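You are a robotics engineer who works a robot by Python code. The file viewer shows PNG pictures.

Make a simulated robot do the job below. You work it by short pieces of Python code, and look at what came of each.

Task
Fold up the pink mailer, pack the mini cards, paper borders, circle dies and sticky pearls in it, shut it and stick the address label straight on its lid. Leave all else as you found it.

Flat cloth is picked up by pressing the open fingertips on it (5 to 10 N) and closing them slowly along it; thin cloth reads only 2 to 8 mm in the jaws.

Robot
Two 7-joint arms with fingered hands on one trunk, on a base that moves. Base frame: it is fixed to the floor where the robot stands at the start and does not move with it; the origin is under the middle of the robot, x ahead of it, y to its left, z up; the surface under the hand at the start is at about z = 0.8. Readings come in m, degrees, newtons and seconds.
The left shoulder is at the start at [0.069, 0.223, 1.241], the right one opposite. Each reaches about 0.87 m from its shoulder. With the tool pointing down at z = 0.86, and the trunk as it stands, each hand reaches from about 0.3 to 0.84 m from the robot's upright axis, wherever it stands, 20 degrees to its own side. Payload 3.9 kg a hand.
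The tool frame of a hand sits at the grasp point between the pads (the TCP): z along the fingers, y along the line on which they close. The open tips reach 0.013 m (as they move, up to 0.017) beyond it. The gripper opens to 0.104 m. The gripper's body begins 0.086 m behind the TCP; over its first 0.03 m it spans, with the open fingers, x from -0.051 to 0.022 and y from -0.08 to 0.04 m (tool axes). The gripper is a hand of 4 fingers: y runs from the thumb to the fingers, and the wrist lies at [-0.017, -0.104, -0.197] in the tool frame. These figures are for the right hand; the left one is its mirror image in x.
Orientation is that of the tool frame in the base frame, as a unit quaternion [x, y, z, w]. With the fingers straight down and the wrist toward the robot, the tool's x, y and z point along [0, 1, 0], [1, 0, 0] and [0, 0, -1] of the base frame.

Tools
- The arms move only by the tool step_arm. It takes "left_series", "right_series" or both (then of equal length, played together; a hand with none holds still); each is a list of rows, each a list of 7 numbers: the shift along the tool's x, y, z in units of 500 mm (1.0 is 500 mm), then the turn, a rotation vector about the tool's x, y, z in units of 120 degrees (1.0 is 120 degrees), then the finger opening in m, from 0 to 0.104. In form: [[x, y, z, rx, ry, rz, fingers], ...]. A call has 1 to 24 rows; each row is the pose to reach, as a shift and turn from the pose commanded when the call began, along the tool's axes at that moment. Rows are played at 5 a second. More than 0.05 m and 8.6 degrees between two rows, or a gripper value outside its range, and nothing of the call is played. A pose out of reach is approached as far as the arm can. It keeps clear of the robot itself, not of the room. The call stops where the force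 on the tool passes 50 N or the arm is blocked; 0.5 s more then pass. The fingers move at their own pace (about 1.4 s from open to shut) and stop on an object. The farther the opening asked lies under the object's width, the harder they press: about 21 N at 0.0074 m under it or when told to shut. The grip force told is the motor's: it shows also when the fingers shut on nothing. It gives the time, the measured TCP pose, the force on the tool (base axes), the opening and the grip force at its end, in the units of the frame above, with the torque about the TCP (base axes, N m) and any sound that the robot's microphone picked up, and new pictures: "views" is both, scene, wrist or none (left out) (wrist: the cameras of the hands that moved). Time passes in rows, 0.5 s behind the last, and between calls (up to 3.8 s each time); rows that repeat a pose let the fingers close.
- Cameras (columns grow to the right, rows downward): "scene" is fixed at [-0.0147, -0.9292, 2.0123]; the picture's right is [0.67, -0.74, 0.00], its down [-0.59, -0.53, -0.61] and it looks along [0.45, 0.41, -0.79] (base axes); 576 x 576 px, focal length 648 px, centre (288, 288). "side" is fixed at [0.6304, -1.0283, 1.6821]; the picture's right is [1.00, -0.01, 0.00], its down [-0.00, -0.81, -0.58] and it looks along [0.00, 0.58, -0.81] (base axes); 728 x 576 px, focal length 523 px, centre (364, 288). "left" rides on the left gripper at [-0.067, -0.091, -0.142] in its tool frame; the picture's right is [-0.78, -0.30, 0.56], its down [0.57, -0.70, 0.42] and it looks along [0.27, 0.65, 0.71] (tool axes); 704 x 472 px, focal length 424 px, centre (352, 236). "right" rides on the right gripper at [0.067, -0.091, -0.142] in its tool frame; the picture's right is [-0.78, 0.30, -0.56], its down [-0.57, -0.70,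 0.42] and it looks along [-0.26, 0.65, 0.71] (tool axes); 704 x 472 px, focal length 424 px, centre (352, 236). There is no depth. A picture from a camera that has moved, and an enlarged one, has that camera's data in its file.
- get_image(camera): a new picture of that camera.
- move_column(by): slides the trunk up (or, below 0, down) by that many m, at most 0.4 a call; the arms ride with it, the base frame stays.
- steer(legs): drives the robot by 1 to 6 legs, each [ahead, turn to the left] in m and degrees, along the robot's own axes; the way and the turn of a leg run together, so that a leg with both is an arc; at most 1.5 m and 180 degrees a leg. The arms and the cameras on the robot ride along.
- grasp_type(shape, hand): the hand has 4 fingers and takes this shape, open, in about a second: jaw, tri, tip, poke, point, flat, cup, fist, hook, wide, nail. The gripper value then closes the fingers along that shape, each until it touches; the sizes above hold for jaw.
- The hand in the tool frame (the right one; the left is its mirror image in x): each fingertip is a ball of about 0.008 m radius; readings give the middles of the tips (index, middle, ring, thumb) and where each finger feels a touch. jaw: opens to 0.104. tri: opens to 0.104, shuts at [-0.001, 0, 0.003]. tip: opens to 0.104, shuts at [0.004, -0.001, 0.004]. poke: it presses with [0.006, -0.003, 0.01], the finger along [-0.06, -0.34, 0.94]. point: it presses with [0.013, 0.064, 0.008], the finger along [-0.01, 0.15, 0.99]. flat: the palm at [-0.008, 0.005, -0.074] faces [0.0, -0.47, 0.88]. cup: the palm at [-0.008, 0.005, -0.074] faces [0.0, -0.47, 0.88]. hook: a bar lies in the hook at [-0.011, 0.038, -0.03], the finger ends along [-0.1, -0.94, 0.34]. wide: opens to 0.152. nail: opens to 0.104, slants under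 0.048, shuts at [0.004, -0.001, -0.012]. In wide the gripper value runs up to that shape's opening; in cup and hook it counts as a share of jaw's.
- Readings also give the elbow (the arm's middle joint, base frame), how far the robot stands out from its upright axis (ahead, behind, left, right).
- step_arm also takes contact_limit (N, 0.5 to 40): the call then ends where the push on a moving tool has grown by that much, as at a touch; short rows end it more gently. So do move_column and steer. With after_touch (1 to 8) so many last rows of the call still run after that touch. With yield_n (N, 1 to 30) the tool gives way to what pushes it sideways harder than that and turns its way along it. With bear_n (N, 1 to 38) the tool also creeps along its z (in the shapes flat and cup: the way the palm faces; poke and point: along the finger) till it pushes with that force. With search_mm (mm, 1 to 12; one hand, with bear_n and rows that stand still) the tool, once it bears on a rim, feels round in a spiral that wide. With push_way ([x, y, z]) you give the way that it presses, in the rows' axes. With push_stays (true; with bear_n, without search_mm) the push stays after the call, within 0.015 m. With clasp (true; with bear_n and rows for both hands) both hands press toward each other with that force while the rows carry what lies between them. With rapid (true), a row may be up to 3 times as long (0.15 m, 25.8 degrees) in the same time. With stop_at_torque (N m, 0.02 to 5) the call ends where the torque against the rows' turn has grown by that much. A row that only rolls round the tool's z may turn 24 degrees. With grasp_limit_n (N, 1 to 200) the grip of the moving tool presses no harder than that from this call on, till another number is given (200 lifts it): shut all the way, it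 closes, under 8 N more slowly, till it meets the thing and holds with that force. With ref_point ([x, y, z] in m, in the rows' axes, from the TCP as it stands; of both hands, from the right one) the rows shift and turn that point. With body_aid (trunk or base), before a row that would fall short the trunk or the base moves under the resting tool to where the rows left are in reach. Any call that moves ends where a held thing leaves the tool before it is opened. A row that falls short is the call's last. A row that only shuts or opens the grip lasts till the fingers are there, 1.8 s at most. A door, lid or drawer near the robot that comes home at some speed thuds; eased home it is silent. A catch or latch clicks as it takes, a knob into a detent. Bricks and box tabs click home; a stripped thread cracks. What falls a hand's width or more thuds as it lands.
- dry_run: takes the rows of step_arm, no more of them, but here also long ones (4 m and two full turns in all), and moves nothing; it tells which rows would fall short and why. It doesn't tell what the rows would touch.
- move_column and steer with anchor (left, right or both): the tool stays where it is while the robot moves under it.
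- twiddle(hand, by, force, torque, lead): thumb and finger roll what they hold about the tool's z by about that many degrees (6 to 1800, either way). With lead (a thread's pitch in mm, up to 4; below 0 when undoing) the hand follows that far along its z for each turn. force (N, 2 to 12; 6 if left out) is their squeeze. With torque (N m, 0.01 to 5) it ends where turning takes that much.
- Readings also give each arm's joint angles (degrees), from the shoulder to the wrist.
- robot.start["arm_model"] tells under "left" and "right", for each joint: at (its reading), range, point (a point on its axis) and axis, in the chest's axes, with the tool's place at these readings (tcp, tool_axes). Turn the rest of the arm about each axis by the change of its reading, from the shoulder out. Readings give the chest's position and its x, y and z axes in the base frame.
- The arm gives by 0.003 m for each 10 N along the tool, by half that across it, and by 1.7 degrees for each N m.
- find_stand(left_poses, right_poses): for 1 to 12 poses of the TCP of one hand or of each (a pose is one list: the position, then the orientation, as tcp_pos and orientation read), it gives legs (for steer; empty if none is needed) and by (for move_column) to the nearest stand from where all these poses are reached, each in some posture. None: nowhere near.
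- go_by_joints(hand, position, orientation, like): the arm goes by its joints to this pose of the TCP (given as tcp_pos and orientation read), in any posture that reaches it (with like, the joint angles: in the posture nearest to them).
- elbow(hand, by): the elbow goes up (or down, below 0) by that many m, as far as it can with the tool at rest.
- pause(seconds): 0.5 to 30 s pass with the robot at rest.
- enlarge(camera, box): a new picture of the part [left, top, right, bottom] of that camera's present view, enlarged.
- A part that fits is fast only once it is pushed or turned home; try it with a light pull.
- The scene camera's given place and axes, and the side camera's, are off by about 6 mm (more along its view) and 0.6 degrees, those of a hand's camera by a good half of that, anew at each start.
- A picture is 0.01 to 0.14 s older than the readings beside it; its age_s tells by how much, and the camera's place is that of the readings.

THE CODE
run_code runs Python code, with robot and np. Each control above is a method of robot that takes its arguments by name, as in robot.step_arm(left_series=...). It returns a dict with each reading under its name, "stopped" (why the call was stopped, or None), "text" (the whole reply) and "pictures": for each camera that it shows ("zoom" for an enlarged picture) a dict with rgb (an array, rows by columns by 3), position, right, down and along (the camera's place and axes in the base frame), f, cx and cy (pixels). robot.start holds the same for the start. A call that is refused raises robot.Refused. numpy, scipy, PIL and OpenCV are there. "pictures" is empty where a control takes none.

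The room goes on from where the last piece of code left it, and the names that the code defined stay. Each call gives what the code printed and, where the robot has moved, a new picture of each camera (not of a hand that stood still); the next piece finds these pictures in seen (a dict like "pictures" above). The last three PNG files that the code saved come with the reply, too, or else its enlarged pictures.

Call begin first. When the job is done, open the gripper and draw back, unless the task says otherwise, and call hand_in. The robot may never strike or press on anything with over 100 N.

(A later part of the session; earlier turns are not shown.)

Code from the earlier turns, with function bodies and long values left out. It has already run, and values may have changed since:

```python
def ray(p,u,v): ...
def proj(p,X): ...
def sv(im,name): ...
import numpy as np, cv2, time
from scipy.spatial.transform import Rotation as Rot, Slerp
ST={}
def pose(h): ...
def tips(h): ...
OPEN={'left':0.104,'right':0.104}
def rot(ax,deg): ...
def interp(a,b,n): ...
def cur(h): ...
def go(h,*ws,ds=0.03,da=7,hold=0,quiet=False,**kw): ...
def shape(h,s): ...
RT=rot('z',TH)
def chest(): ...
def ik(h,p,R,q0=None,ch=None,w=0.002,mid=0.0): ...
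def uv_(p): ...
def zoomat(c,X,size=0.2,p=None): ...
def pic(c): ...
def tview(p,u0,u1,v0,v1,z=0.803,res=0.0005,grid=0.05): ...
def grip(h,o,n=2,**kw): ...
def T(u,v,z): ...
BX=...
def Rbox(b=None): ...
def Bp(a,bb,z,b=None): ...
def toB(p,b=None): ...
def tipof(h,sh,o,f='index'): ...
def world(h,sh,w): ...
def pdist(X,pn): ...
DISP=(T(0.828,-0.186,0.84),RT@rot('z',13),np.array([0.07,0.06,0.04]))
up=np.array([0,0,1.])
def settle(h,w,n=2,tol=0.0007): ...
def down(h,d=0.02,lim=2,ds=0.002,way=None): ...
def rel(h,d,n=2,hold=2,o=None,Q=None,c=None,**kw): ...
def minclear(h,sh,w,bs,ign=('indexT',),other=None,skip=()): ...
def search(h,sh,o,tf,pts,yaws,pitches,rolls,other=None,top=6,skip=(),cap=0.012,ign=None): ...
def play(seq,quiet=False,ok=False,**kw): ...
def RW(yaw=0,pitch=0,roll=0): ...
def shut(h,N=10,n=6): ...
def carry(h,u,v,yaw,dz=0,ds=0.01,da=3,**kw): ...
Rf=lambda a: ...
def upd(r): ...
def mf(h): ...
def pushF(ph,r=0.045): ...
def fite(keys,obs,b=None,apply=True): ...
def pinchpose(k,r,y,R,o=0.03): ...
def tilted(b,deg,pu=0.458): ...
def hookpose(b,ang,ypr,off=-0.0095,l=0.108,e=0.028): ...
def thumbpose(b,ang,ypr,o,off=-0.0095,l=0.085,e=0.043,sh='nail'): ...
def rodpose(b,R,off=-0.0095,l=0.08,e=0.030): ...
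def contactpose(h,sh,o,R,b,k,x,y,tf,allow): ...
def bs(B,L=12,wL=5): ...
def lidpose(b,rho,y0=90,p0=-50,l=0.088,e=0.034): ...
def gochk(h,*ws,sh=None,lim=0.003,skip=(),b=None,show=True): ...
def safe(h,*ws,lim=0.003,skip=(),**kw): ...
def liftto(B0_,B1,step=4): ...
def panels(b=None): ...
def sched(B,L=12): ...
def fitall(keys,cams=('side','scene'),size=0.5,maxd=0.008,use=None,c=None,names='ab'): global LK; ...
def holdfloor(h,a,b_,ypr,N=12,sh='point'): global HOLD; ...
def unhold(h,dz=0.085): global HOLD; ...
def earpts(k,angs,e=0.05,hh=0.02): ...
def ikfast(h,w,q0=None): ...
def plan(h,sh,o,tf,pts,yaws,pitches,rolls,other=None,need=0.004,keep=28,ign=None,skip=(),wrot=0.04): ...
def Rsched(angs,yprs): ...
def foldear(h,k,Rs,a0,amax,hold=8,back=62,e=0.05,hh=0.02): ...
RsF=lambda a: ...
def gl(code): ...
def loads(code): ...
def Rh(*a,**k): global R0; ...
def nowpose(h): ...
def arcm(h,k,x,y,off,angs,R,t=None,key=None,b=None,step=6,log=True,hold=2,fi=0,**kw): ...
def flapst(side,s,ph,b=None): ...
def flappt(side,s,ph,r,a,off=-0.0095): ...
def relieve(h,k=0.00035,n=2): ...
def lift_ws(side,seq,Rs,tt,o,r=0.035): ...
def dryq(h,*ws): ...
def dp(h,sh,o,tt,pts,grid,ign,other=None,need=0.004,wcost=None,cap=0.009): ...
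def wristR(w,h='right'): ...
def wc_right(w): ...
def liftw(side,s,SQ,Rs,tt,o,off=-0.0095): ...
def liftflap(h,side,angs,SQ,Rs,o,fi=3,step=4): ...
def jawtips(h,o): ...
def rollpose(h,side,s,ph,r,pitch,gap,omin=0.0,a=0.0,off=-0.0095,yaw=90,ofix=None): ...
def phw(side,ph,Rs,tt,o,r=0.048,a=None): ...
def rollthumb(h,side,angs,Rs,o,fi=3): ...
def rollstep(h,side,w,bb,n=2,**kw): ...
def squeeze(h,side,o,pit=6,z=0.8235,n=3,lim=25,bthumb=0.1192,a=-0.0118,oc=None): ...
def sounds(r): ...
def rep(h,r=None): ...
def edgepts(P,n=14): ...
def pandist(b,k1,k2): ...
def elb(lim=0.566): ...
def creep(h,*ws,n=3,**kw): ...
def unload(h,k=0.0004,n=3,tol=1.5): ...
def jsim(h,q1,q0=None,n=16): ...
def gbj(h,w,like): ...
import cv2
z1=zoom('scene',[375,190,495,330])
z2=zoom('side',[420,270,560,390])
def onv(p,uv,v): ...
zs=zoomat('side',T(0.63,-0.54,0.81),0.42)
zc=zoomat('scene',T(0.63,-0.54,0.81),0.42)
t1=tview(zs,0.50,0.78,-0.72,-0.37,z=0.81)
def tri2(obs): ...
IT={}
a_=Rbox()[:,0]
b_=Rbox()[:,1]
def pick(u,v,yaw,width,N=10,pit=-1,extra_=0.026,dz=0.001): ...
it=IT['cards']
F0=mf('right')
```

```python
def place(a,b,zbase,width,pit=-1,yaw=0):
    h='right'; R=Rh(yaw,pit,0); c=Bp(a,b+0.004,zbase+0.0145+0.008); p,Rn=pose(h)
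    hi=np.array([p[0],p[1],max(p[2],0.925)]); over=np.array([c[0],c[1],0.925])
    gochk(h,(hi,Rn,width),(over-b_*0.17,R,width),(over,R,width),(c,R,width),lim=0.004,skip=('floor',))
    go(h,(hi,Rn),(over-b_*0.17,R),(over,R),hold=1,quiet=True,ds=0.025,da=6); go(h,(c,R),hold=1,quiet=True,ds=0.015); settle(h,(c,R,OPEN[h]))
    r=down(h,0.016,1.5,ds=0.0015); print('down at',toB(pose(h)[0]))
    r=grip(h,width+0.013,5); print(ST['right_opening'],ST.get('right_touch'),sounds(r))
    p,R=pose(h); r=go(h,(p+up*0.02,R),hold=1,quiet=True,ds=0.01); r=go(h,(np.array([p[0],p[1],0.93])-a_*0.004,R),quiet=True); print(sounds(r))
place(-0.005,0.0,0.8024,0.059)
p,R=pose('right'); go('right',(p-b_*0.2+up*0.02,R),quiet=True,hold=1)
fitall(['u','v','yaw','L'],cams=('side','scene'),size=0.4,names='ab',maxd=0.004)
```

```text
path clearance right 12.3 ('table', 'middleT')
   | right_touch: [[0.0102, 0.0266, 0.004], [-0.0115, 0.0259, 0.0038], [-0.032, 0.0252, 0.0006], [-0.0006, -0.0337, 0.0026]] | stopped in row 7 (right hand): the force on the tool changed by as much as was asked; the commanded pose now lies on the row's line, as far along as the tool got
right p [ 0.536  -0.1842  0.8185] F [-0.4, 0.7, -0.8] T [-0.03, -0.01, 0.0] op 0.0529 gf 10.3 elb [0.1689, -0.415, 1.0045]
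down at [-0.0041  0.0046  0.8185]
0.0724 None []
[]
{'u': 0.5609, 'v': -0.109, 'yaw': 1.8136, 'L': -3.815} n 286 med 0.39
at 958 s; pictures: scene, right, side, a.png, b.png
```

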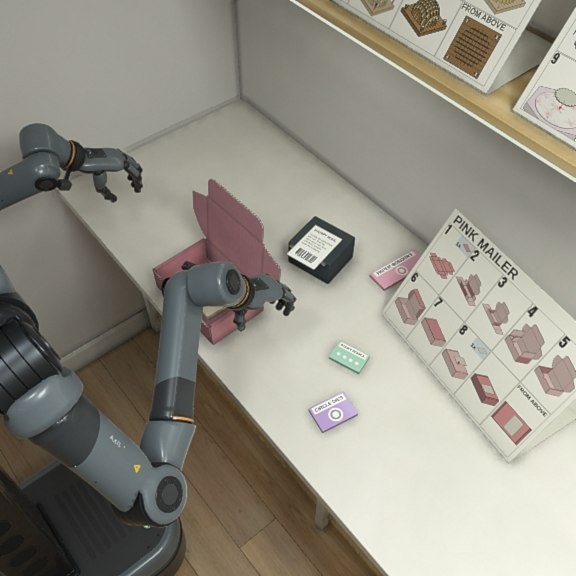

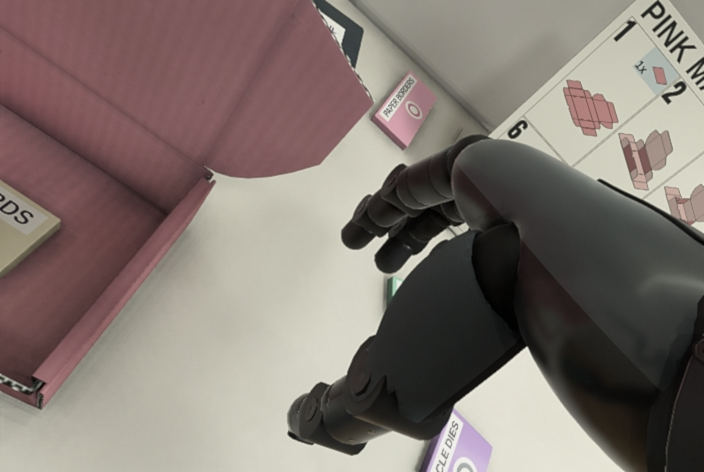

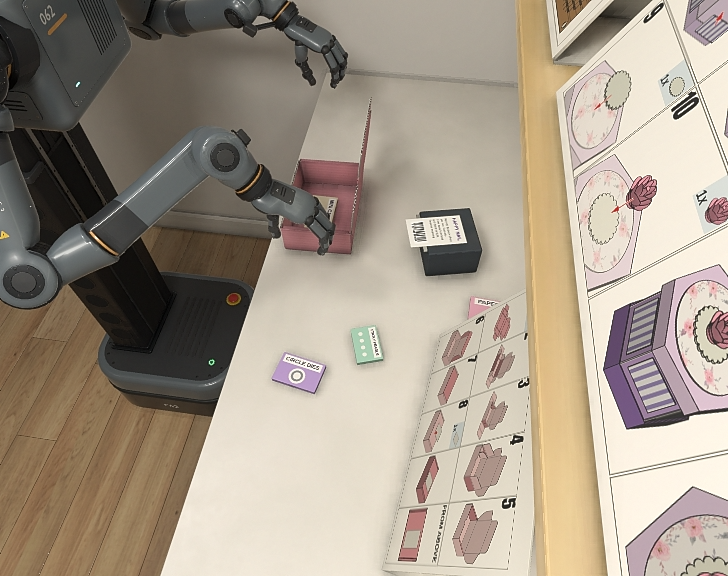

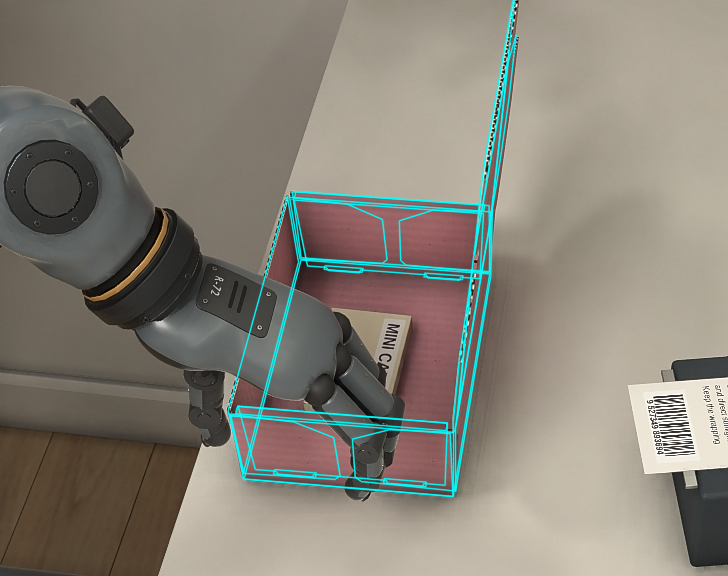

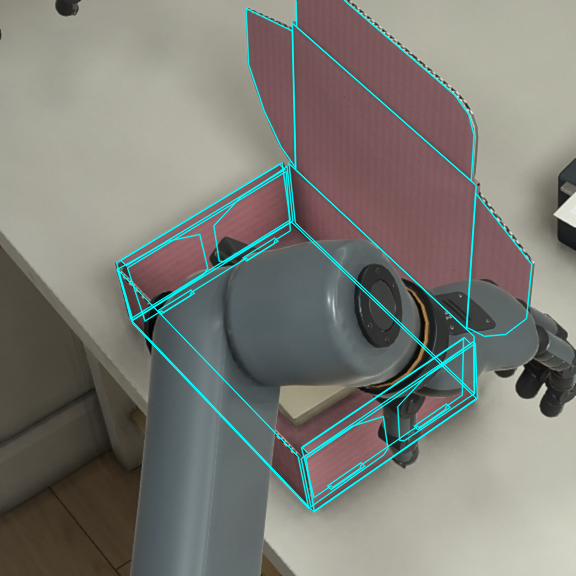

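```python
IT['borders']=dict(c=np.array([0.9615,-0.3286,0.8085]),yaw=-4.7,l1=0.139,l2=0.0545)
def boxd(U,c,yaw,half):
    q=(U-c)@rot('z',yaw); return np.linalg.norm(np.maximum(np.abs(q)-half,0),axis=1)
def envclear(h,sh,w,items=('pearls','dies')):
    X,r,N=world(h,sh,w); U=X@RT; out=[]
    nb=np.array([-1,0,0.68]); nb/=np.linalg.norm(nb)
    df=np.maximum((U-np.array([0.836,0,0.8]))@nb,0); d=np.sqrt(df**2+np.maximum(U[:,1]+0.390,0)**2+np.maximum(U[:,2]-1.07,0)**2)-r; out.append(('board',d))
    q=(X-DISP[0])@DISP[1]; out.append(('disp',np.linalg.norm(np.maximum(np.abs(q)-DISP[2],0),axis=1)-r))
    out.append(('table',np.where([n.endswith('T') for n in N],1,U[:,2]-0.8-r)))
    for n in items:
        it=IT[n]; out.append((n,boxd(U,np.r_[it['c'][:2],0.805],it['yaw'],np.array([it['l1']/2,it['l2']/2,0.006]))-r))
    return [(k,round(d.min()*1000,1),N[d.argmin()]) for k,d in out]
def tippose(h,sh,X,ydir,zdir,oc,o):
    ti,th=tipof(h,sh,oc,'index'),tipof(h,sh,oc,'thumb'); e=(ti-th)/np.linalg.norm(ti-th); z=np.array([0,0,1.])-e*e[2]; z/=np.linalg.norm(z)
    A=np.c_[np.cross(e,z),e,z]; Bm=np.c_[np.cross(ydir,zdir),ydir,zdir]; R=Bm@A.T
    return (X-R@(ti+th)/2,R,o)
it=IT['borders']; el=RT@rot('z',it['yaw'])[:,0]; ew=RT@rot('z',it['yaw'])[:,1]
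Xg=T(*it['c'][:2],0.8088)-el*0.047
print(uv_(Xg),tipof('right','tip',0.052,'index'),tipof('right','tip',0.052,'thumb'))
for th in (20,30,40,50,60):
    zd=el*np.sin(np.radians(th))-up*np.cos(np.radians(th)); w=tippose('right','tip',Xg,ew,zd,0.052,0.07)
    print(th,envclear('right','tip',w),np.round(wristR(w),3),envclear('right','tip',(w[0]-el*0.1,w[1],0.052))[::3])
print(world('right','tip',w)[2])
zd=el*np.sin(np.radians(45))-up*np.cos(np.radians(45)); w=tippose('right','tip',Xg,ew,zd,0.052,0.07)
def P7(w): return [float(x) for x in np.r_[w[0],Rot.from_matrix(w[1]).as_quat()]]
r=robot.find_stand(right_poses=[P7(w),P7((w[0]+up*0.05,w[1])),P7((w[0]-el*0.22,w[1]))]); print(r['text'][:600])
```

```text
[ 0.9147 -0.3247  0.8088] [0.0094 0.0333 0.0038] [-0.     -0.0348  0.0025]
20 [('board', np.float64(6.0), 'palm'), ('disp', np.float64(40.9), 'index1'), ('table', np.float64(5.8), 'index3'), ('pearls', np.float64(108.2), 'cam'), ('dies', np.float64(189.5), 'cam')] [ 0.845 -0.428  0.998] [('board', np.float64(38.3), 'thumbT'), ('pearls', np.float64(81.8), 'thumb1')]
30 [('board', np.float64(12.0), 'thumb2'), ('disp', np.float64(38.9), 'index1'), ('table', np.float64(5.6), 'index3'), ('pearls', np.float64(80.9), 'cam'), ('dies', np.float64(166.6), 'cam')] [ 0.813 -0.426  0.984] [('board', np.float64(38.3), 'thumbT'), ('pearls', np.float64(66.4), 'cam')]
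40 [('board', np.float64(12.2), 'thumb2'), ('disp', np.float64(37.2), 'index1'), ('table', np.float64(4.9), 'thumb3'), ('pearls', np.float64(53.4), 'cam'), ('dies', np.float64(147.2), 'cam')] [ 0.784 -0.423  0.965] [('board', np.float64(38.3), 'thumbT'), ('pearls', np.float64(43.4), 'cam')]
50 [('board', np.float64(12.4), 'thumb2'), ('disp', np.float64(35.5), 'index1'), ('table', np.float64(3.8), 'thumb3'), ('pearls', np.float64(27.8), 'cam'), ('dies', np.float64(133.3), 'cam')] [ 0.759 -0.421  0.942] [('board', np.float64(38.3), 'thumbT'), ('pearls', np.float64(21.4), 'cam')]
60 [('board', np.float64(12.5), 'thumb2'), ('disp', np.float64(33.0), 'index1'), ('table', np.float64(-3.5), 'cam'), ('pearls', np.float64(11.1), 'cam'), ('dies', np.float64(112.3), 'wrist')] [ 0.738 -0.42   0.914] [('board', np.float64(38.3), 'thumbT'), ('pearls', np.float64(7.8), 'cam')]
['thumb1', 'thumb1', 'thumb1', 'thumb1', 'thumb1', 'thumb1', 'thumb1', 'thumb2', 'thumb2', 'thumb2', 'thumb2', 'thumb2', 'thumb3', 'thumb3', 'thumb3', 'thumbT', 'index1', 'index1', 'index1', 'index1', 'index1', 'index1', 'index1', 'index2', 'index2', 'index2', 'index2', 'index2', 'index3', 'index3', 'index3', 'indexT', 'middle1', 'middle1', 'middle1', 'middle1', 'middle1', 'middle1', 'middle1', 'middle2', 'middle2', 'middle2', 'middle2', 'middle2', 'middle3', 'middle3', 'middle3', 'middleT', 'ring1', 'ring1', 'ring1', 'ring1', 'ring1', 'ring1', 'ring1', 'ring2', 'ring2', 'ring2', 'ring2', 'ring2', 'ring3', 'ring3', 'ring3', 'ringT', 'palm', 'palm', 'palm', 'palm', 'palm', 'palm', 'palm', 'palm', 'palm', 'palm', 'palm', 'palm', 'palm', 'palm', 'palm', 'palm', 'palm', 'palm', 'palm', 'palm', 'palm', 'wrist', 'wrist', 'wrist', 'wrist', 'wrist', 'wrist', 'cam', 'cam']
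legs: [[0.15, 0.0]]
by: -0.2
at 958 s; pictures: scene, side
```

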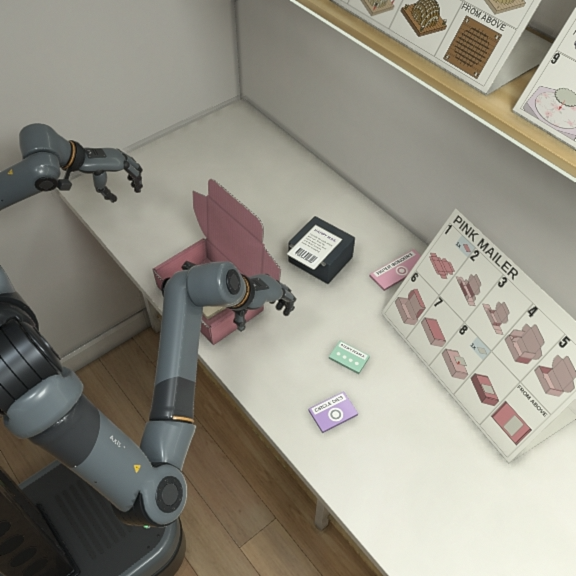

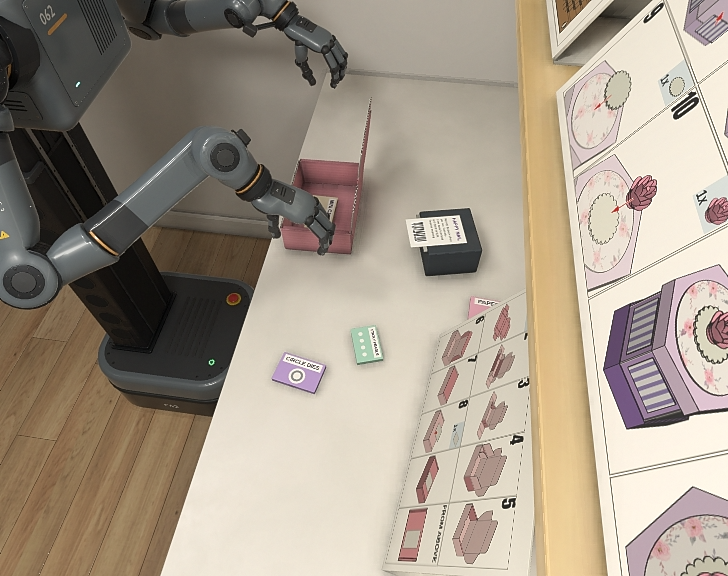

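```python
c0=chest(); print(type(c0),[np.shape(x) for x in c0])
hd=c0[1][:,0] if abs(c0[1][:,0]@RT[:,0])>0.99 else None; print(hd)
wG=w
for fw,dz in ((0.15,-0.1),(0.15,-0.05),(0.12,-0.12),(0.18,0.0),(0.15,-0.2)):
    ch=(c0[0]+RT[:,0]*fw+up*dz,c0[1])
    for qq in ([50,50,-90,60,0,30,60],[40,30,-20,60,80,-60,-40]):
        q,e1,e2,pp=ik('right',wG[0],wG[1],q0=np.array(qq,float),ch=ch,mid=0.05); print(fw,dz,np.round(q),round(e1,4),round(e2,1),np.round(uv_(pp[3]),2))
print(ST['stands out'])
```

```text
<class 'tuple'> [(3,), (3, 3)]
[ 0.9896 -0.1436 -0.0002]
0.15 -0.1 [ 47.  55. -74.  72. -18.  11.  36.] 0.0 0.0 [ 0.47 -0.55  1.07]
0.15 -0.1 [ 27.  37. -27.  85.  65. -36. -77.] 0.0 0.0 [ 0.43 -0.5   0.97]
0.15 -0.05 [ 42.  48. -69.  63. -16.  13.  27.] 0.0 0.0 [ 0.47 -0.53  1.08]
0.15 -0.05 [ 27.  33. -29.  78.  69. -32. -86.] 0.0 0.0 [ 0.43 -0.49  1.02]
0.12 -0.12 [ 54.  53. -78.  65. -15.  14.  37.] 0.0 0.0 [ 0.46 -0.54  1.07]
0.12 -0.12 [ 33.  35. -27.  79.  68. -38. -80.] 0.0 0.0 [ 0.43 -0.49  0.97]
0.18 0.0 [ 34.  44. -63.  62. -17.  13.  19.] 0.0 0.0 [ 0.47 -0.52  1.1 ]
0.18 0.0 [ 22.  32. -30.  77.  72. -28. -92.] 0.0 0.0 [ 0.44 -0.49  1.05]
0.15 -0.2 [ 63.  67. -85.  83. -19.  11.  50.] 0.0 0.0 [ 0.48 -0.57  1.06]
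0.15 -0.2 [ 30.  41. -23.  95.  62. -46. -67.] 0.0 0.0 [ 0.44 -0.52  0.9 ]
[0.584, 0.243, 0.466, 0.456]
at 958 s; pictures: none, as the robot has not moved
```

```python
go('left',(T(0.50,0.19,1.02),RW(0,15,0)),quiet=True); elb()
w1=(T(0.58,-0.42,0.98),RW(30,0,-10),0.07); w2=(T(0.63,-0.42,0.98),wG[1],0.07)
print(dryq('right',w1,w2)); safe('right',w1,w2,lim=0.01,hold=1); print(ST['right_joint angles'])
shape('right','tip'); grip('right',0.07,4)
for h in ('left','right'):
    p,R=pose(h); print(h,[round(minclear(h,ST[h+'_shape'],(p+RT[:,0]*d-up*0.05*(d>0.139),R,OPEN[h]),[BX],ign=())[0],3) for d in (0,0.05,0.1,0.14)],envclear(h,ST[h+'_shape'],(p+RT[:,0]*0.14-up*0.05,R,OPEN[h]))[:2])
```

```text
elbow [0.024 0.325 1.135] 0.542 [-30.  57.   3. 144.  19. -54.  42.]
(True, 'dry right every row is in reach')
path clearance right 50.2 ('wR', 'index2')
[1.3, 71.2, -17.2, 118.6, 79.4, -26.5, -69.7]
left [0.171, 0.147, 0.133, 0.127] [('board', np.float64(610.0), 'indexT'), ('disp', np.float64(338.5), 'indexT')]
right [0.11, 0.108, 0.119, 0.109] [('board', np.float64(117.6), 'indexT'), ('disp', np.float64(118.6), 'indexT')]
at 965 s; pictures: scene, right, left, side
```

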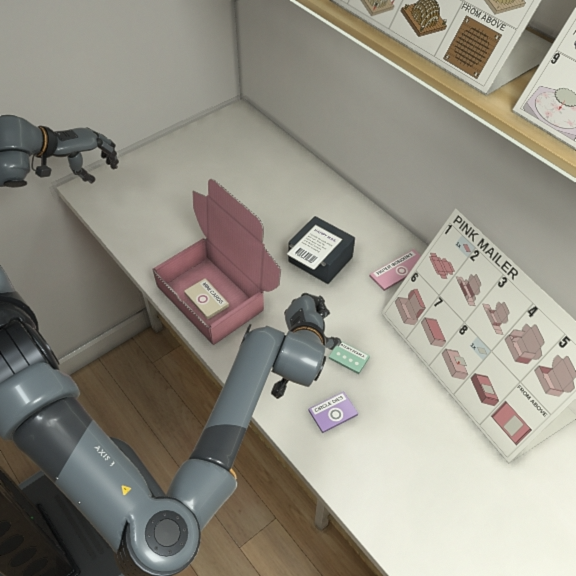

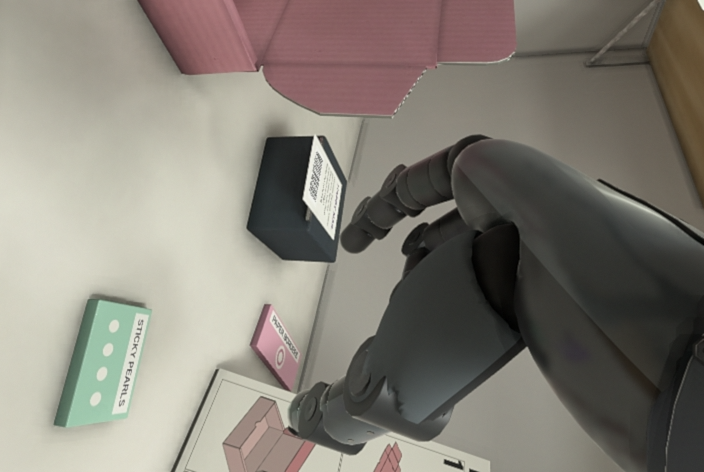

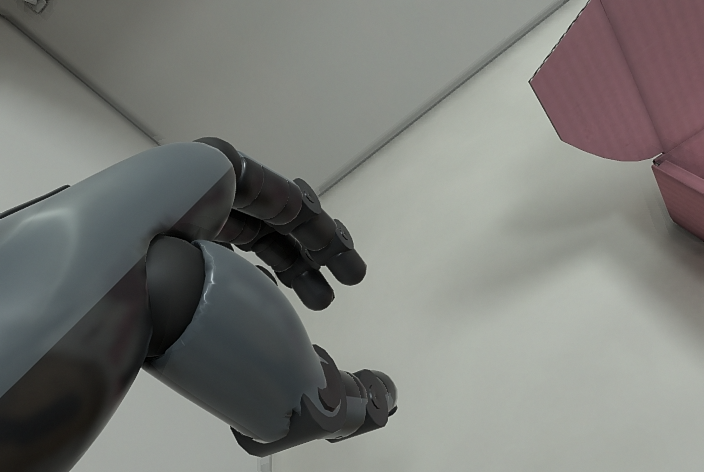

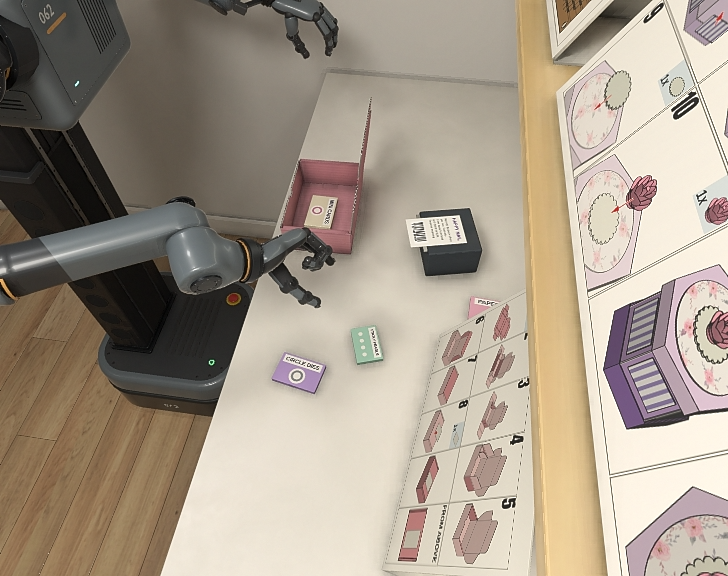

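```python
r=upd(robot.elbow(hand='left',by=-0.1)); elb()
r=upd(robot.steer(legs=[[0.14,0.0]])); print(sounds(r),r['stopped'],ST['robot x, y, heading'])
r=upd(robot.move_column(by=-0.05)); print(sounds(r),r['stopped'],ST['chest position'])
print(uv_(pose('right')[0]),uv_(pose('left')[0]))
wA=(wG[0]-el*0.11+up*0.07,wG[1],0.07); wB=(wG[0]-el*0.02+up*0.022,wG[1],0.07); wC=(wG[0]+up*0.006,wG[1],0.07)
for w in (wA,wB,wC): print(envclear('right','tip',w)[:3],minclear('right','tip',w,[BX],ign=())) 
print(dryq('right',wA,wB,wC,(wG[0]-el*0.2,wG[1],0.07)))
```

```text
elbow [0.018 0.32  1.133] 0.541 [-30.  57.   4. 144.  20. -54.  42.]
[] None [0.1668, -0.1607, -8.0]
[] None [0.1668, -0.1624, 1.2271]
[ 0.7686 -0.4191  0.9334] [0.6374 0.1897 0.9716]
[('board', np.float64(72.0), 'thumbT'), ('disp', np.float64(10.1), 'index2'), ('table', np.float64(74.4), 'thumb3')] (6.680639683166907e-05, 'DISP', 'index2')
[('board', np.float64(14.0), 'thumb2'), ('disp', np.float64(30.3), 'index1'), ('table', np.float64(26.4), 'thumb3')] (0.020331657584730975, 'DISP', 'index1')
[('board', np.float64(12.3), 'thumb2'), ('disp', np.float64(36.4), 'index1'), ('table', np.float64(10.4), 'thumb3')] (0.006342667182133728, 'table', 'thumbT')
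(True, 'dry right every row is in reach')
at 968 s; pictures: scene, right, left, side
```

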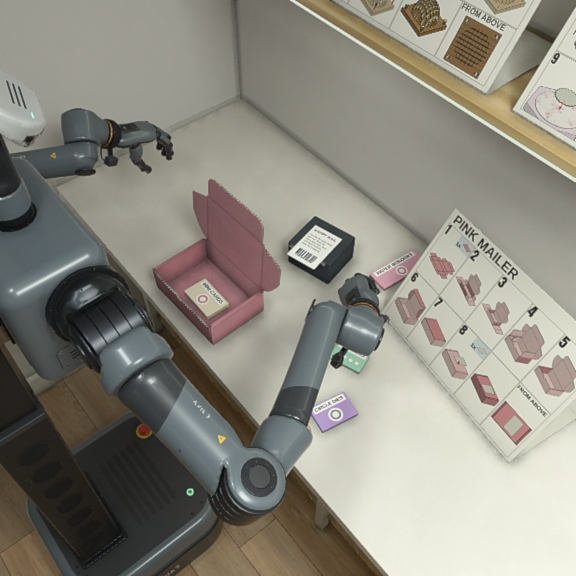

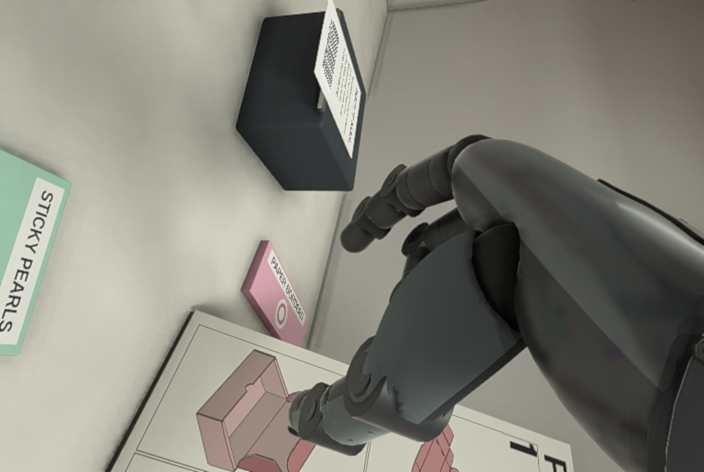

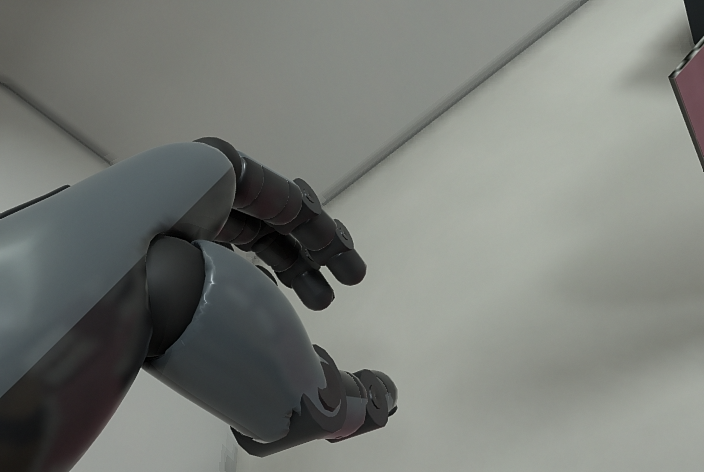

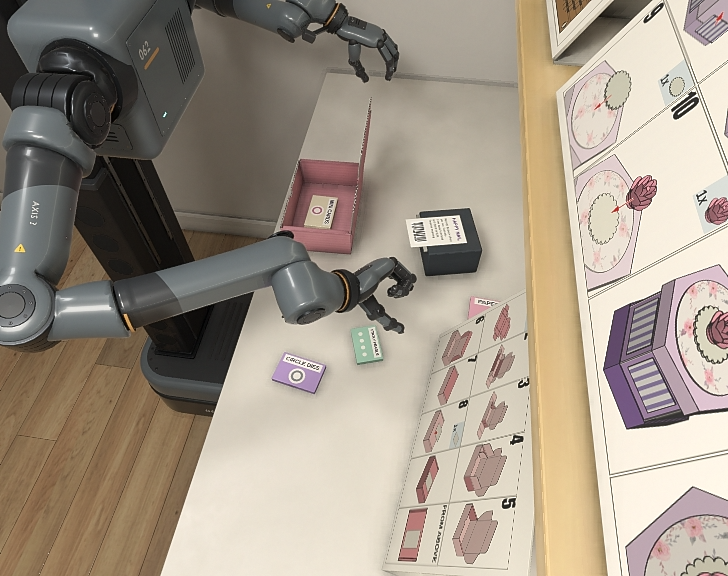

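```python
def itemP(it,z=None):
    Rz=rot('z',it['yaw']); z=it['c'][2] if z is None else z
    return np.array([T(*(it['c'][:2]+Rz[:2,:2]@np.array([sx*it['l1']/2,sy*it['l2']/2])),z) for sx,sy in ((-1,1),(-1,-1),(1,-1),(1,1))])
def drawP(p,Ps,im=None,col=(0,255,255)):
    im=np.ascontiguousarray(p['rgb'].copy() if im is None else im)
    for P in Ps:
        q=np.array([proj(p,x) for x in P]); cv2.polylines(im,[np.round(q*16).astype(np.int32)],True,col,1,cv2.LINE_AA,4)
    return im
wA=(wG[0]-el*0.10+up*0.07-ew*0.028,wG[1],0.07)
prev=cur('right')
for w in (wA,wB,wC):
    cs=[envclear('right','tip',x) for x in interp(prev,w,8)]; print([min(c[i][1] for c in cs) for i in range(4)]); prev=w
go('right',wA,wB,hold=1,quiet=True,ds=0.015); settle('right',wB)
pr=pic('right'); sv(drawP(pr,[itemP(IT['borders'])]),'a.png'); print(mf('right'),ST['right_joint angles'])
```

```text
[np.float64(59.3), np.float64(37.9), np.float64(74.4), np.float64(98.1)]
[np.float64(10.0), np.float64(30.3), np.float64(26.4), np.float64(51.6)]
[np.float64(12.3), np.float64(31.1), np.float64(10.4), np.float64(44.9)]
[-0.21  0.08  0.9 ] [29.4, 42.5, -39.2, 83.4, 70.3, -25.5, -75.2]
at 973 s; pictures: scene, right, side, a.png
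```

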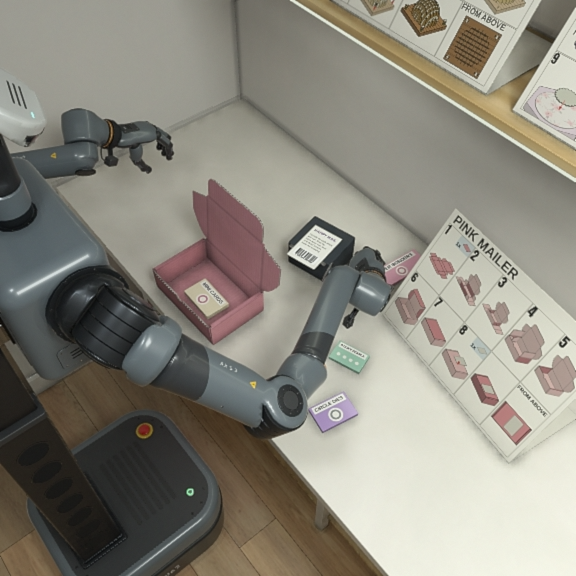

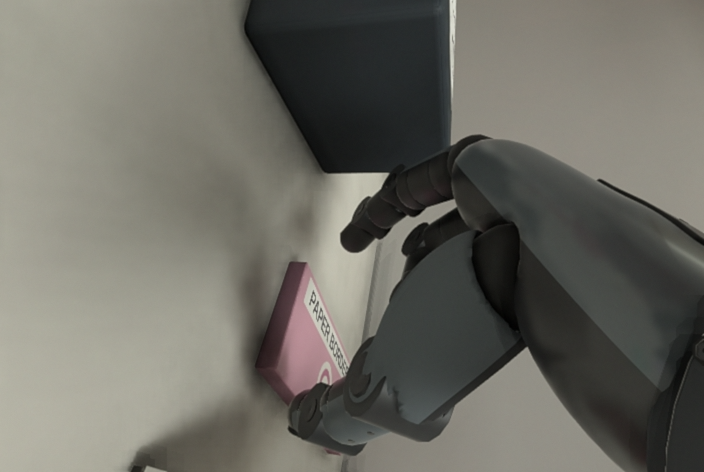

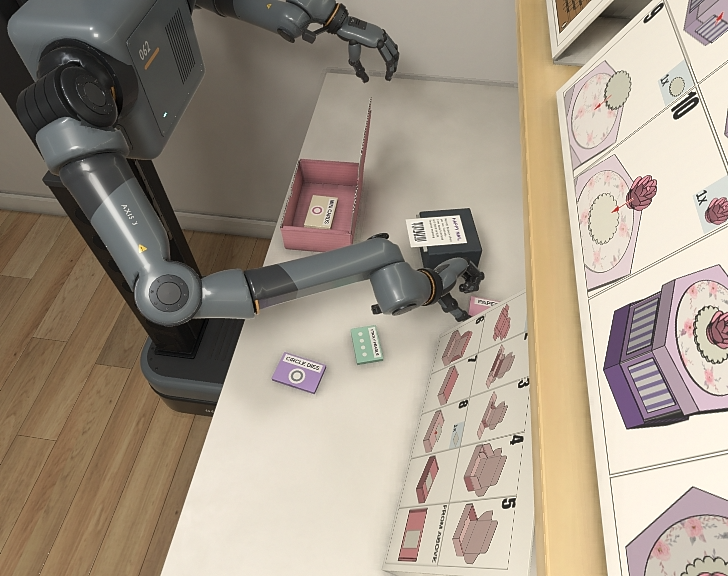

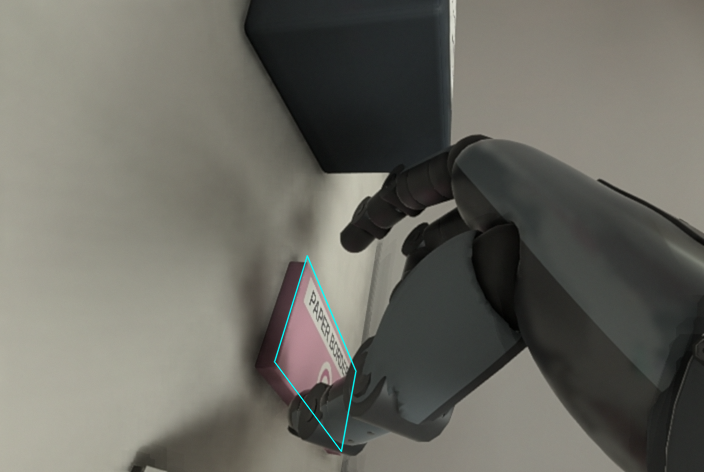

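```python
wC=(wG[0]+up*0.006-ew*0.002,wG[1],0.07)
go('right',wC,hold=1,quiet=True,ds=0.008); settle('right',wC)
r=down('right',0.012,2,ds=0.0015); print(np.round([uv_(x) for x in tips('right')[[0,3]]],4))
r=shut('right',10); print(np.round([uv_(x) for x in tips('right')[[0,3]]],4))
r=rel('right',-el*0.02+up*0.002,n=3,hold=2); print(mf('right'),ST['right_opening'],ST.get('right_touch'))
```

```text
| right_touch: [-, -, -, [0.0027, -0.0488, 0.0113]] | stopped in row 6 (right hand): the force on the tool changed by as much as was asked; the commanded pose now lies on the row's line, as far along as the tool got
right p [ 0.8575 -0.4577  0.8169] F [-0.4, -0.2, 1.0] T [-0.03, 0.02, 0.01] op 0.0724 gf 0.0 elb [0.3607, -0.5637, 1.0502]
[[ 0.9165 -0.2849  0.8109]
 [ 0.9104 -0.3703  0.81  ]]
   | left_mean force: [-0.08, -0.06, -0.12] | right_mean force: [-0.09, -0.3, 0.52] | right_touch: [[0.0081, 0.0214, 0.0039], -, -, [0.0006, -0.0317, 0.0037]]
right p [ 0.8571 -0.4582  0.8165] F [-0.5, -0.1, 0.4] T [0.01, 0.01, -0.01] op 0.0493 gf 9.7 elb [0.3627, -0.5688, 1.047]
[[ 0.9154 -0.3008  0.8104]
 [ 0.9113 -0.3675  0.8111]]
[-0.31 -0.15 -0.33] 0.0491 [[0.008, 0.0223, 0.0045], None, None, [0.0014, -0.0326, 0.0029]]
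at 980 s; pictures: scene, right, side
```

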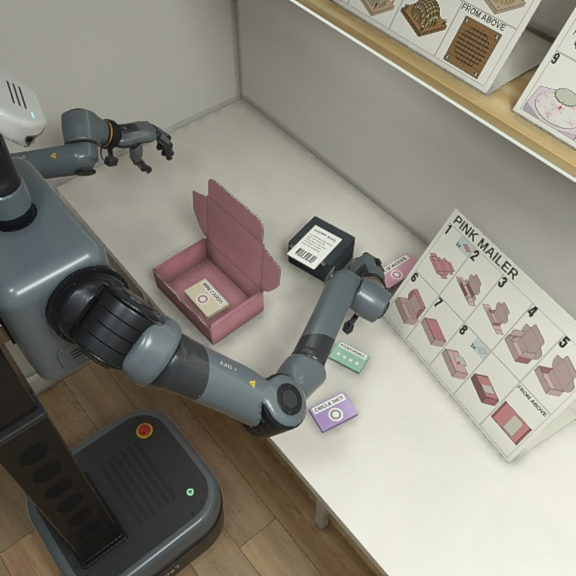

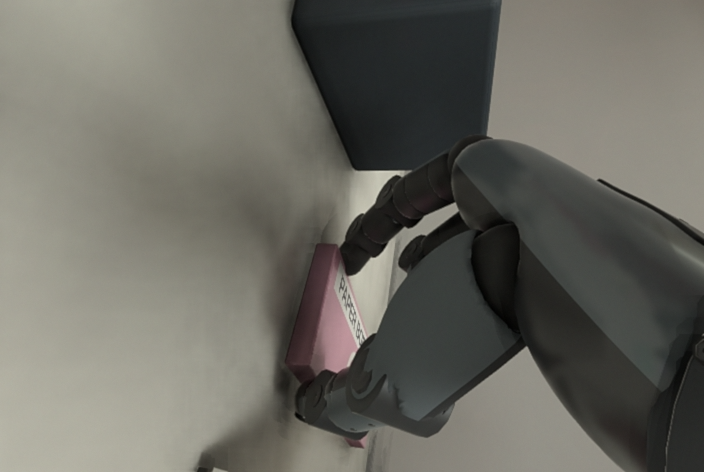

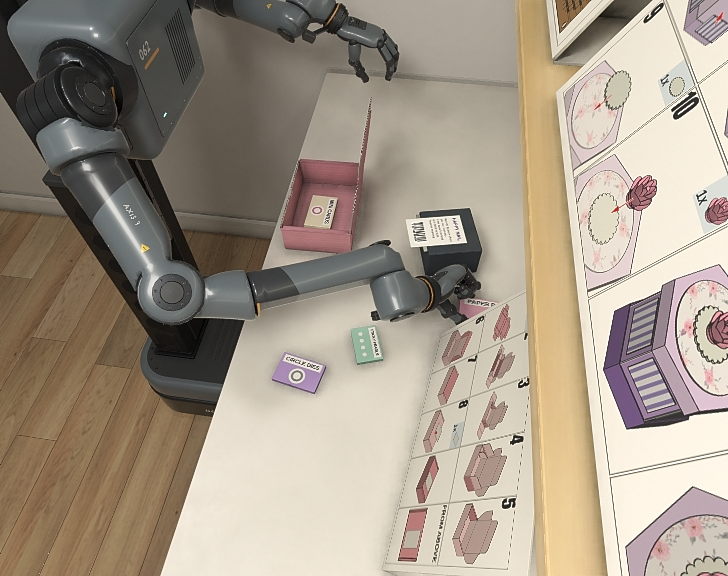

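```python
p,R=pose('right'); pu=uv_(p); print(pu)
ws=[(T(u,pu[1]+dv,pu[2]+0.001),R,0.0) for u,dv in ((0.84,0.003),(0.78,0.001),(0.72,0.003),(0.66,0.003),(0.60,-0.005),(0.56,-0.015))]
prev=(p,R,0.0)
for w in ws:
    xs=[(x[0],x[1],0.05) for x in interp(prev,w,6)]; cs=[envclear('right','tip',x) for x in xs]; print([float(min(c[i][1] for c in cs)) for i in range(5)],min(minclear('right','tip',x,[BX],ign=('thumbT','indexT'),skip=()) for x in xs), min(min(pdist(world('right','tip',x)[0],panels()[k]).min() for k in ('wR','sR')) for x in xs)); prev=w
print(dryq('right',*ws))
```

```text
[ 0.8949 -0.3252  0.8183]
[17.8, 17.8, 8.3, 31.0, 97.6] (0.00775710250149768, 'DISP', 'index1') 0.1411517067426908
[29.6, 11.2, 9.2, 32.8, 83.2] (0.0011979939658183815, 'DISP', 'index1') 0.09256580591035249
[65.1, 18.1, 9.2, 24.2, 75.7] (0.008064778551650805, 'DISP', 'index2') 0.05323414049105241
[111.9, 60.0, 9.2, 27.6, 75.4] (0.01517951830763285, 'table', 'index3') 0.04306483190092338
[159.8, 117.4, 9.2, 45.3, 87.7] (0.01517951830763285, 'table', 'index3') 0.05046233434473433
[204.8, 174.4, 9.2, 79.0, 88.1] (0.01517951830763285, 'table', 'index3') 0.06889593190653347
(True, 'dry right every row is in reach')
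at 980 s; pictures: scene, side
```

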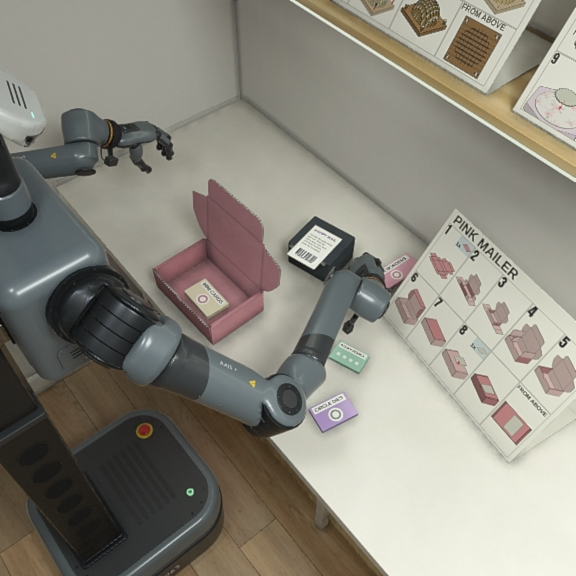

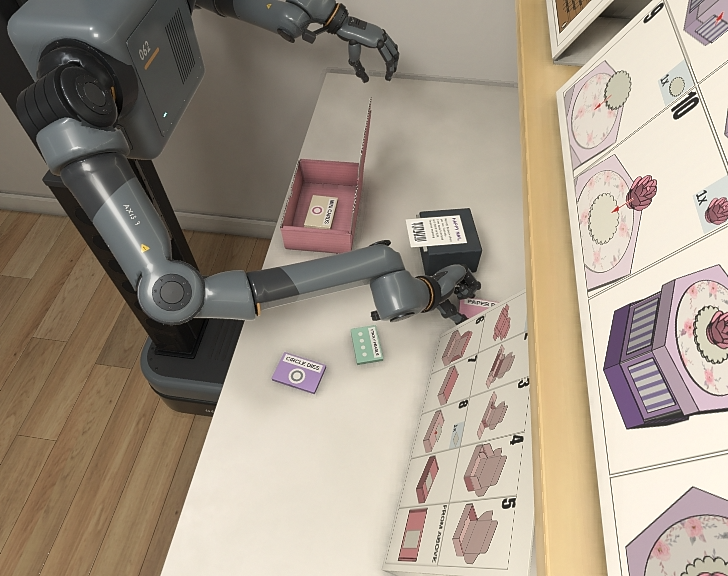

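```python
ws=[(T(u,pu[1]+dv,pu[2]+0.001),R,0.0) for u,dv in ((0.84,0.0),(0.78,-0.004),(0.72,0.0),(0.66,0.002),(0.60,-0.005),(0.56,-0.015))]
for w in ws:
    r=go('right',w,quiet=True,ds=0.012); print(np.round(uv_(pose('right')[0]),3),ST['right_contact_force'],ST['right_opening'],sounds(r))
r=down('right',0.006,1.5,ds=0.001)
grip('right',0.07,4); p,R=pose('right'); go('right',(p+up*0.02,R),(p+up*0.11-RT[:,1]*0.05,R),quiet=True)
r=upd(robot.move_column(by=0.05)); r=upd(robot.steer(legs=[[-0.14,0.0]])); print(sounds(r),r['stopped'],ST['robot x, y, heading'],ST['chest position'])
zs=zoomat('side',T(0.63,-0.40,0.81),0.35); zc=zoomat('scene',T(0.63,-0.40,0.81),0.35); sv(zs['rgb'],'a.png'); sv(zc['rgb'],'b.png')
```

```text
[ 0.843 -0.327  0.82 ] [0.5, 0.1, -0.7] 0.0491 []
[ 0.779 -0.327  0.819] [-0.4, -0.1, 0.3] 0.0491 []
[ 0.718 -0.326  0.818] [0.7, 0.0, -0.5] 0.0488 []
[ 0.66  -0.325  0.82 ] [-0.3, -0.5, 0.2] 0.0476 []
[ 0.6   -0.328  0.818] [0.0, 0.3, -1.0] 0.0476 []
[ 0.561 -0.34   0.822] [1.0, -0.2, -1.0] 0.0476 []
   | right_touch: [[0.0078, 0.0215, 0.0044], -, -, [-0.0001, -0.0322, 0.0037]] | stopped in row 7 (right hand): the force on the tool changed by as much as was asked; the commanded pose now lies on the row's line, as far along as the tool got
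right p [ 0.5065 -0.4175  0.8164] F [0.2, -0.5, 0.9] T [0.0, 0.0, 0.0] op 0.0473 gf 10.1 elb [0.0388, -0.5881, 1.0854]
[] None [0.0329, -0.1412, -8.2] [0.0366, -0.1423, 1.2764]
at 997 s; pictures: scene, right, left, side, a.png, b.png
```

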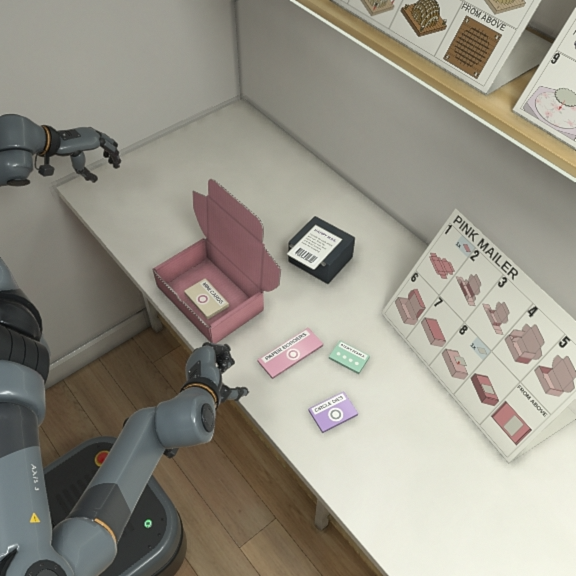

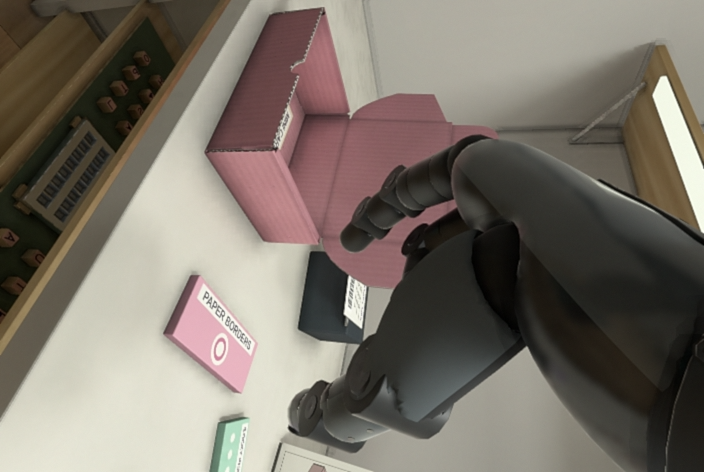

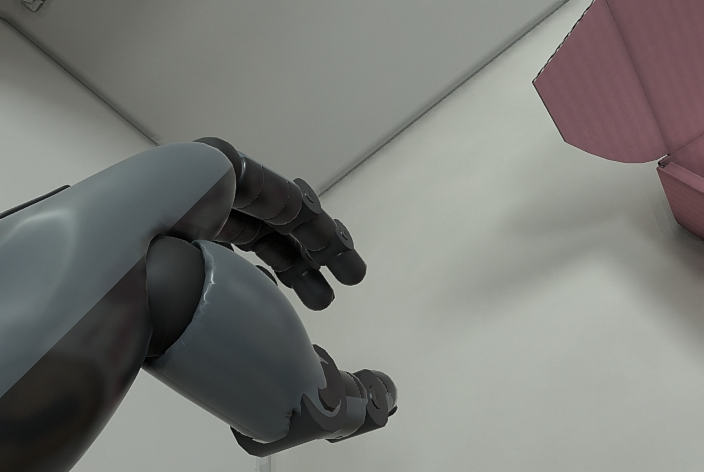

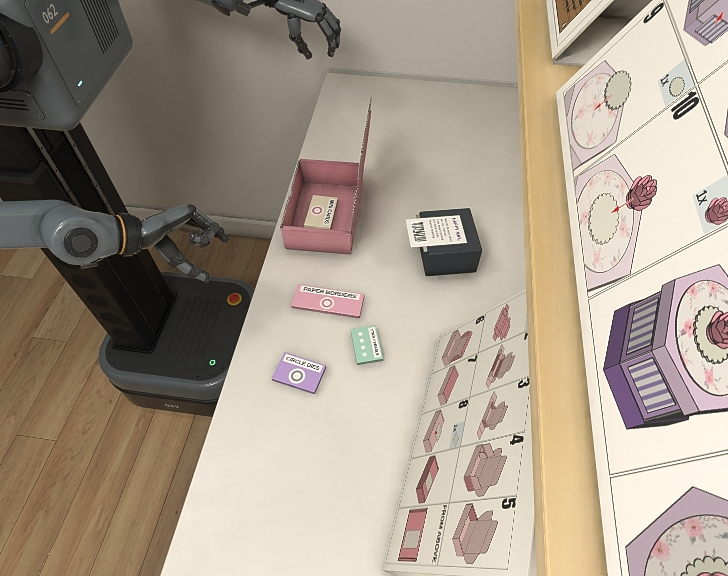

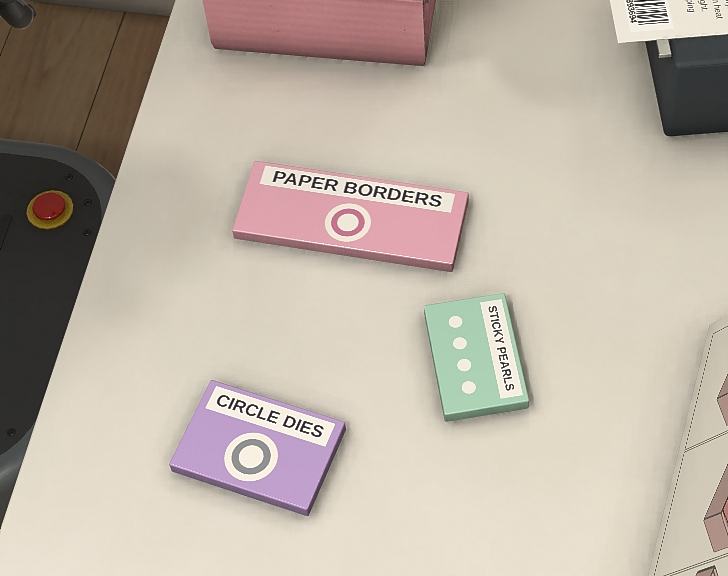

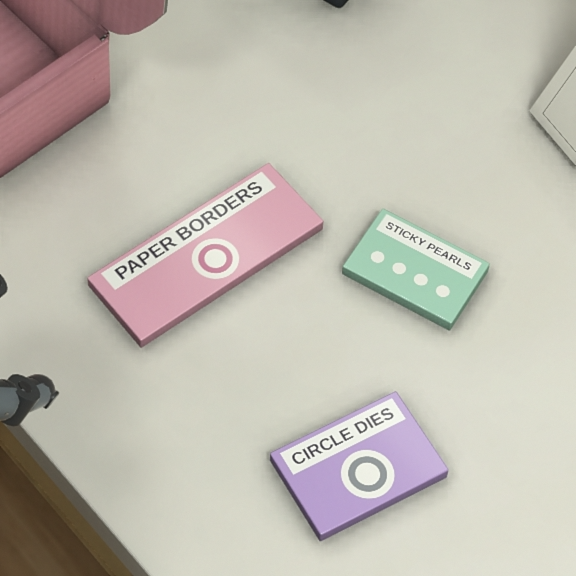

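```python
def meas(n,S_,C_):
    P=np.array([uv_(tri2([(zs,a),(zc,b)])) for a,b in zip(S_,C_)]); e1=(P[1]-P[0]+P[2]-P[3])/2; e2=(P[3]-P[0]+P[2]-P[1])/2
    y1=np.degrees(np.arctan2(e1[1],e1[0])); y2=np.degrees(np.arctan2(e2[1],e2[0]))+90
    IT[n]=dict(c=P.mean(0),yaw=(y1*np.linalg.norm(e1)+y2*np.linalg.norm(e2))/(np.linalg.norm(e1)+np.linalg.norm(e2)),l1=np.linalg.norm(e1[:2]),l2=np.linalg.norm(e2[:2])); print(n,np.round(P[:,2],4),IT[n],y1,y2)
meas('borders',[(254,161),(469,192),(453,264),(233,231)],[(89,277),(270,163),(324,222),(141,340)])
it=IT['borders']; R=RW(it['yaw']+90,-1,0); c=T(*it['c'][:2],0.815)+R[:,0]*0.004
for dz in (0,0.04,0.08,0.12): w=(c+up*dz,R,0.08); print(dz,minclear('right','jaw',w,[BX],ign=('indexT','middleT','ringT','thumbT')),envclear('right','jaw',w)[3:])
p,R_=pose('right'); w1=(T(0.55,-0.41,0.95),RW(88,0,-15),0.07); print(dryq('right',w1,(c+up*0.08,R,0.07),(c,R,0.07)))
```

```text
borders [0.8115 0.8109 0.8095 0.809 ] {'c': array([ 0.6109, -0.3452,  0.8102]), 'yaw': np.float64(-2.2394614019517673), 'l1': np.float64(0.13896648256717387), 'l2': np.float64(0.05312768728676852)} -2.250303785506955 -2.2111194436245682
0 (0.013011353623609594, 'table', 'middle3') [('pearls', np.float64(54.8), 'thumbT'), ('dies', np.float64(81.1), 'thumbT')]
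0.04 (0.03645914360588043, 'wR', 'middle1') [('pearls', np.float64(68.2), 'thumbT'), ('dies', np.float64(91.0), 'thumbT')]
0.08 (0.026830446020857657, 'wR', 'middle1') [('pearls', np.float64(96.2), 'thumbT'), ('dies', np.float64(113.9), 'thumbT')]
0.12 (0.028735255353588438, 'wR', 'ring2') [('pearls', np.float64(130.3), 'thumbT'), ('dies', np.float64(144.0), 'thumbT')]
(True, 'dry right every row is in reach')
at 997 s; pictures: scene, side
```

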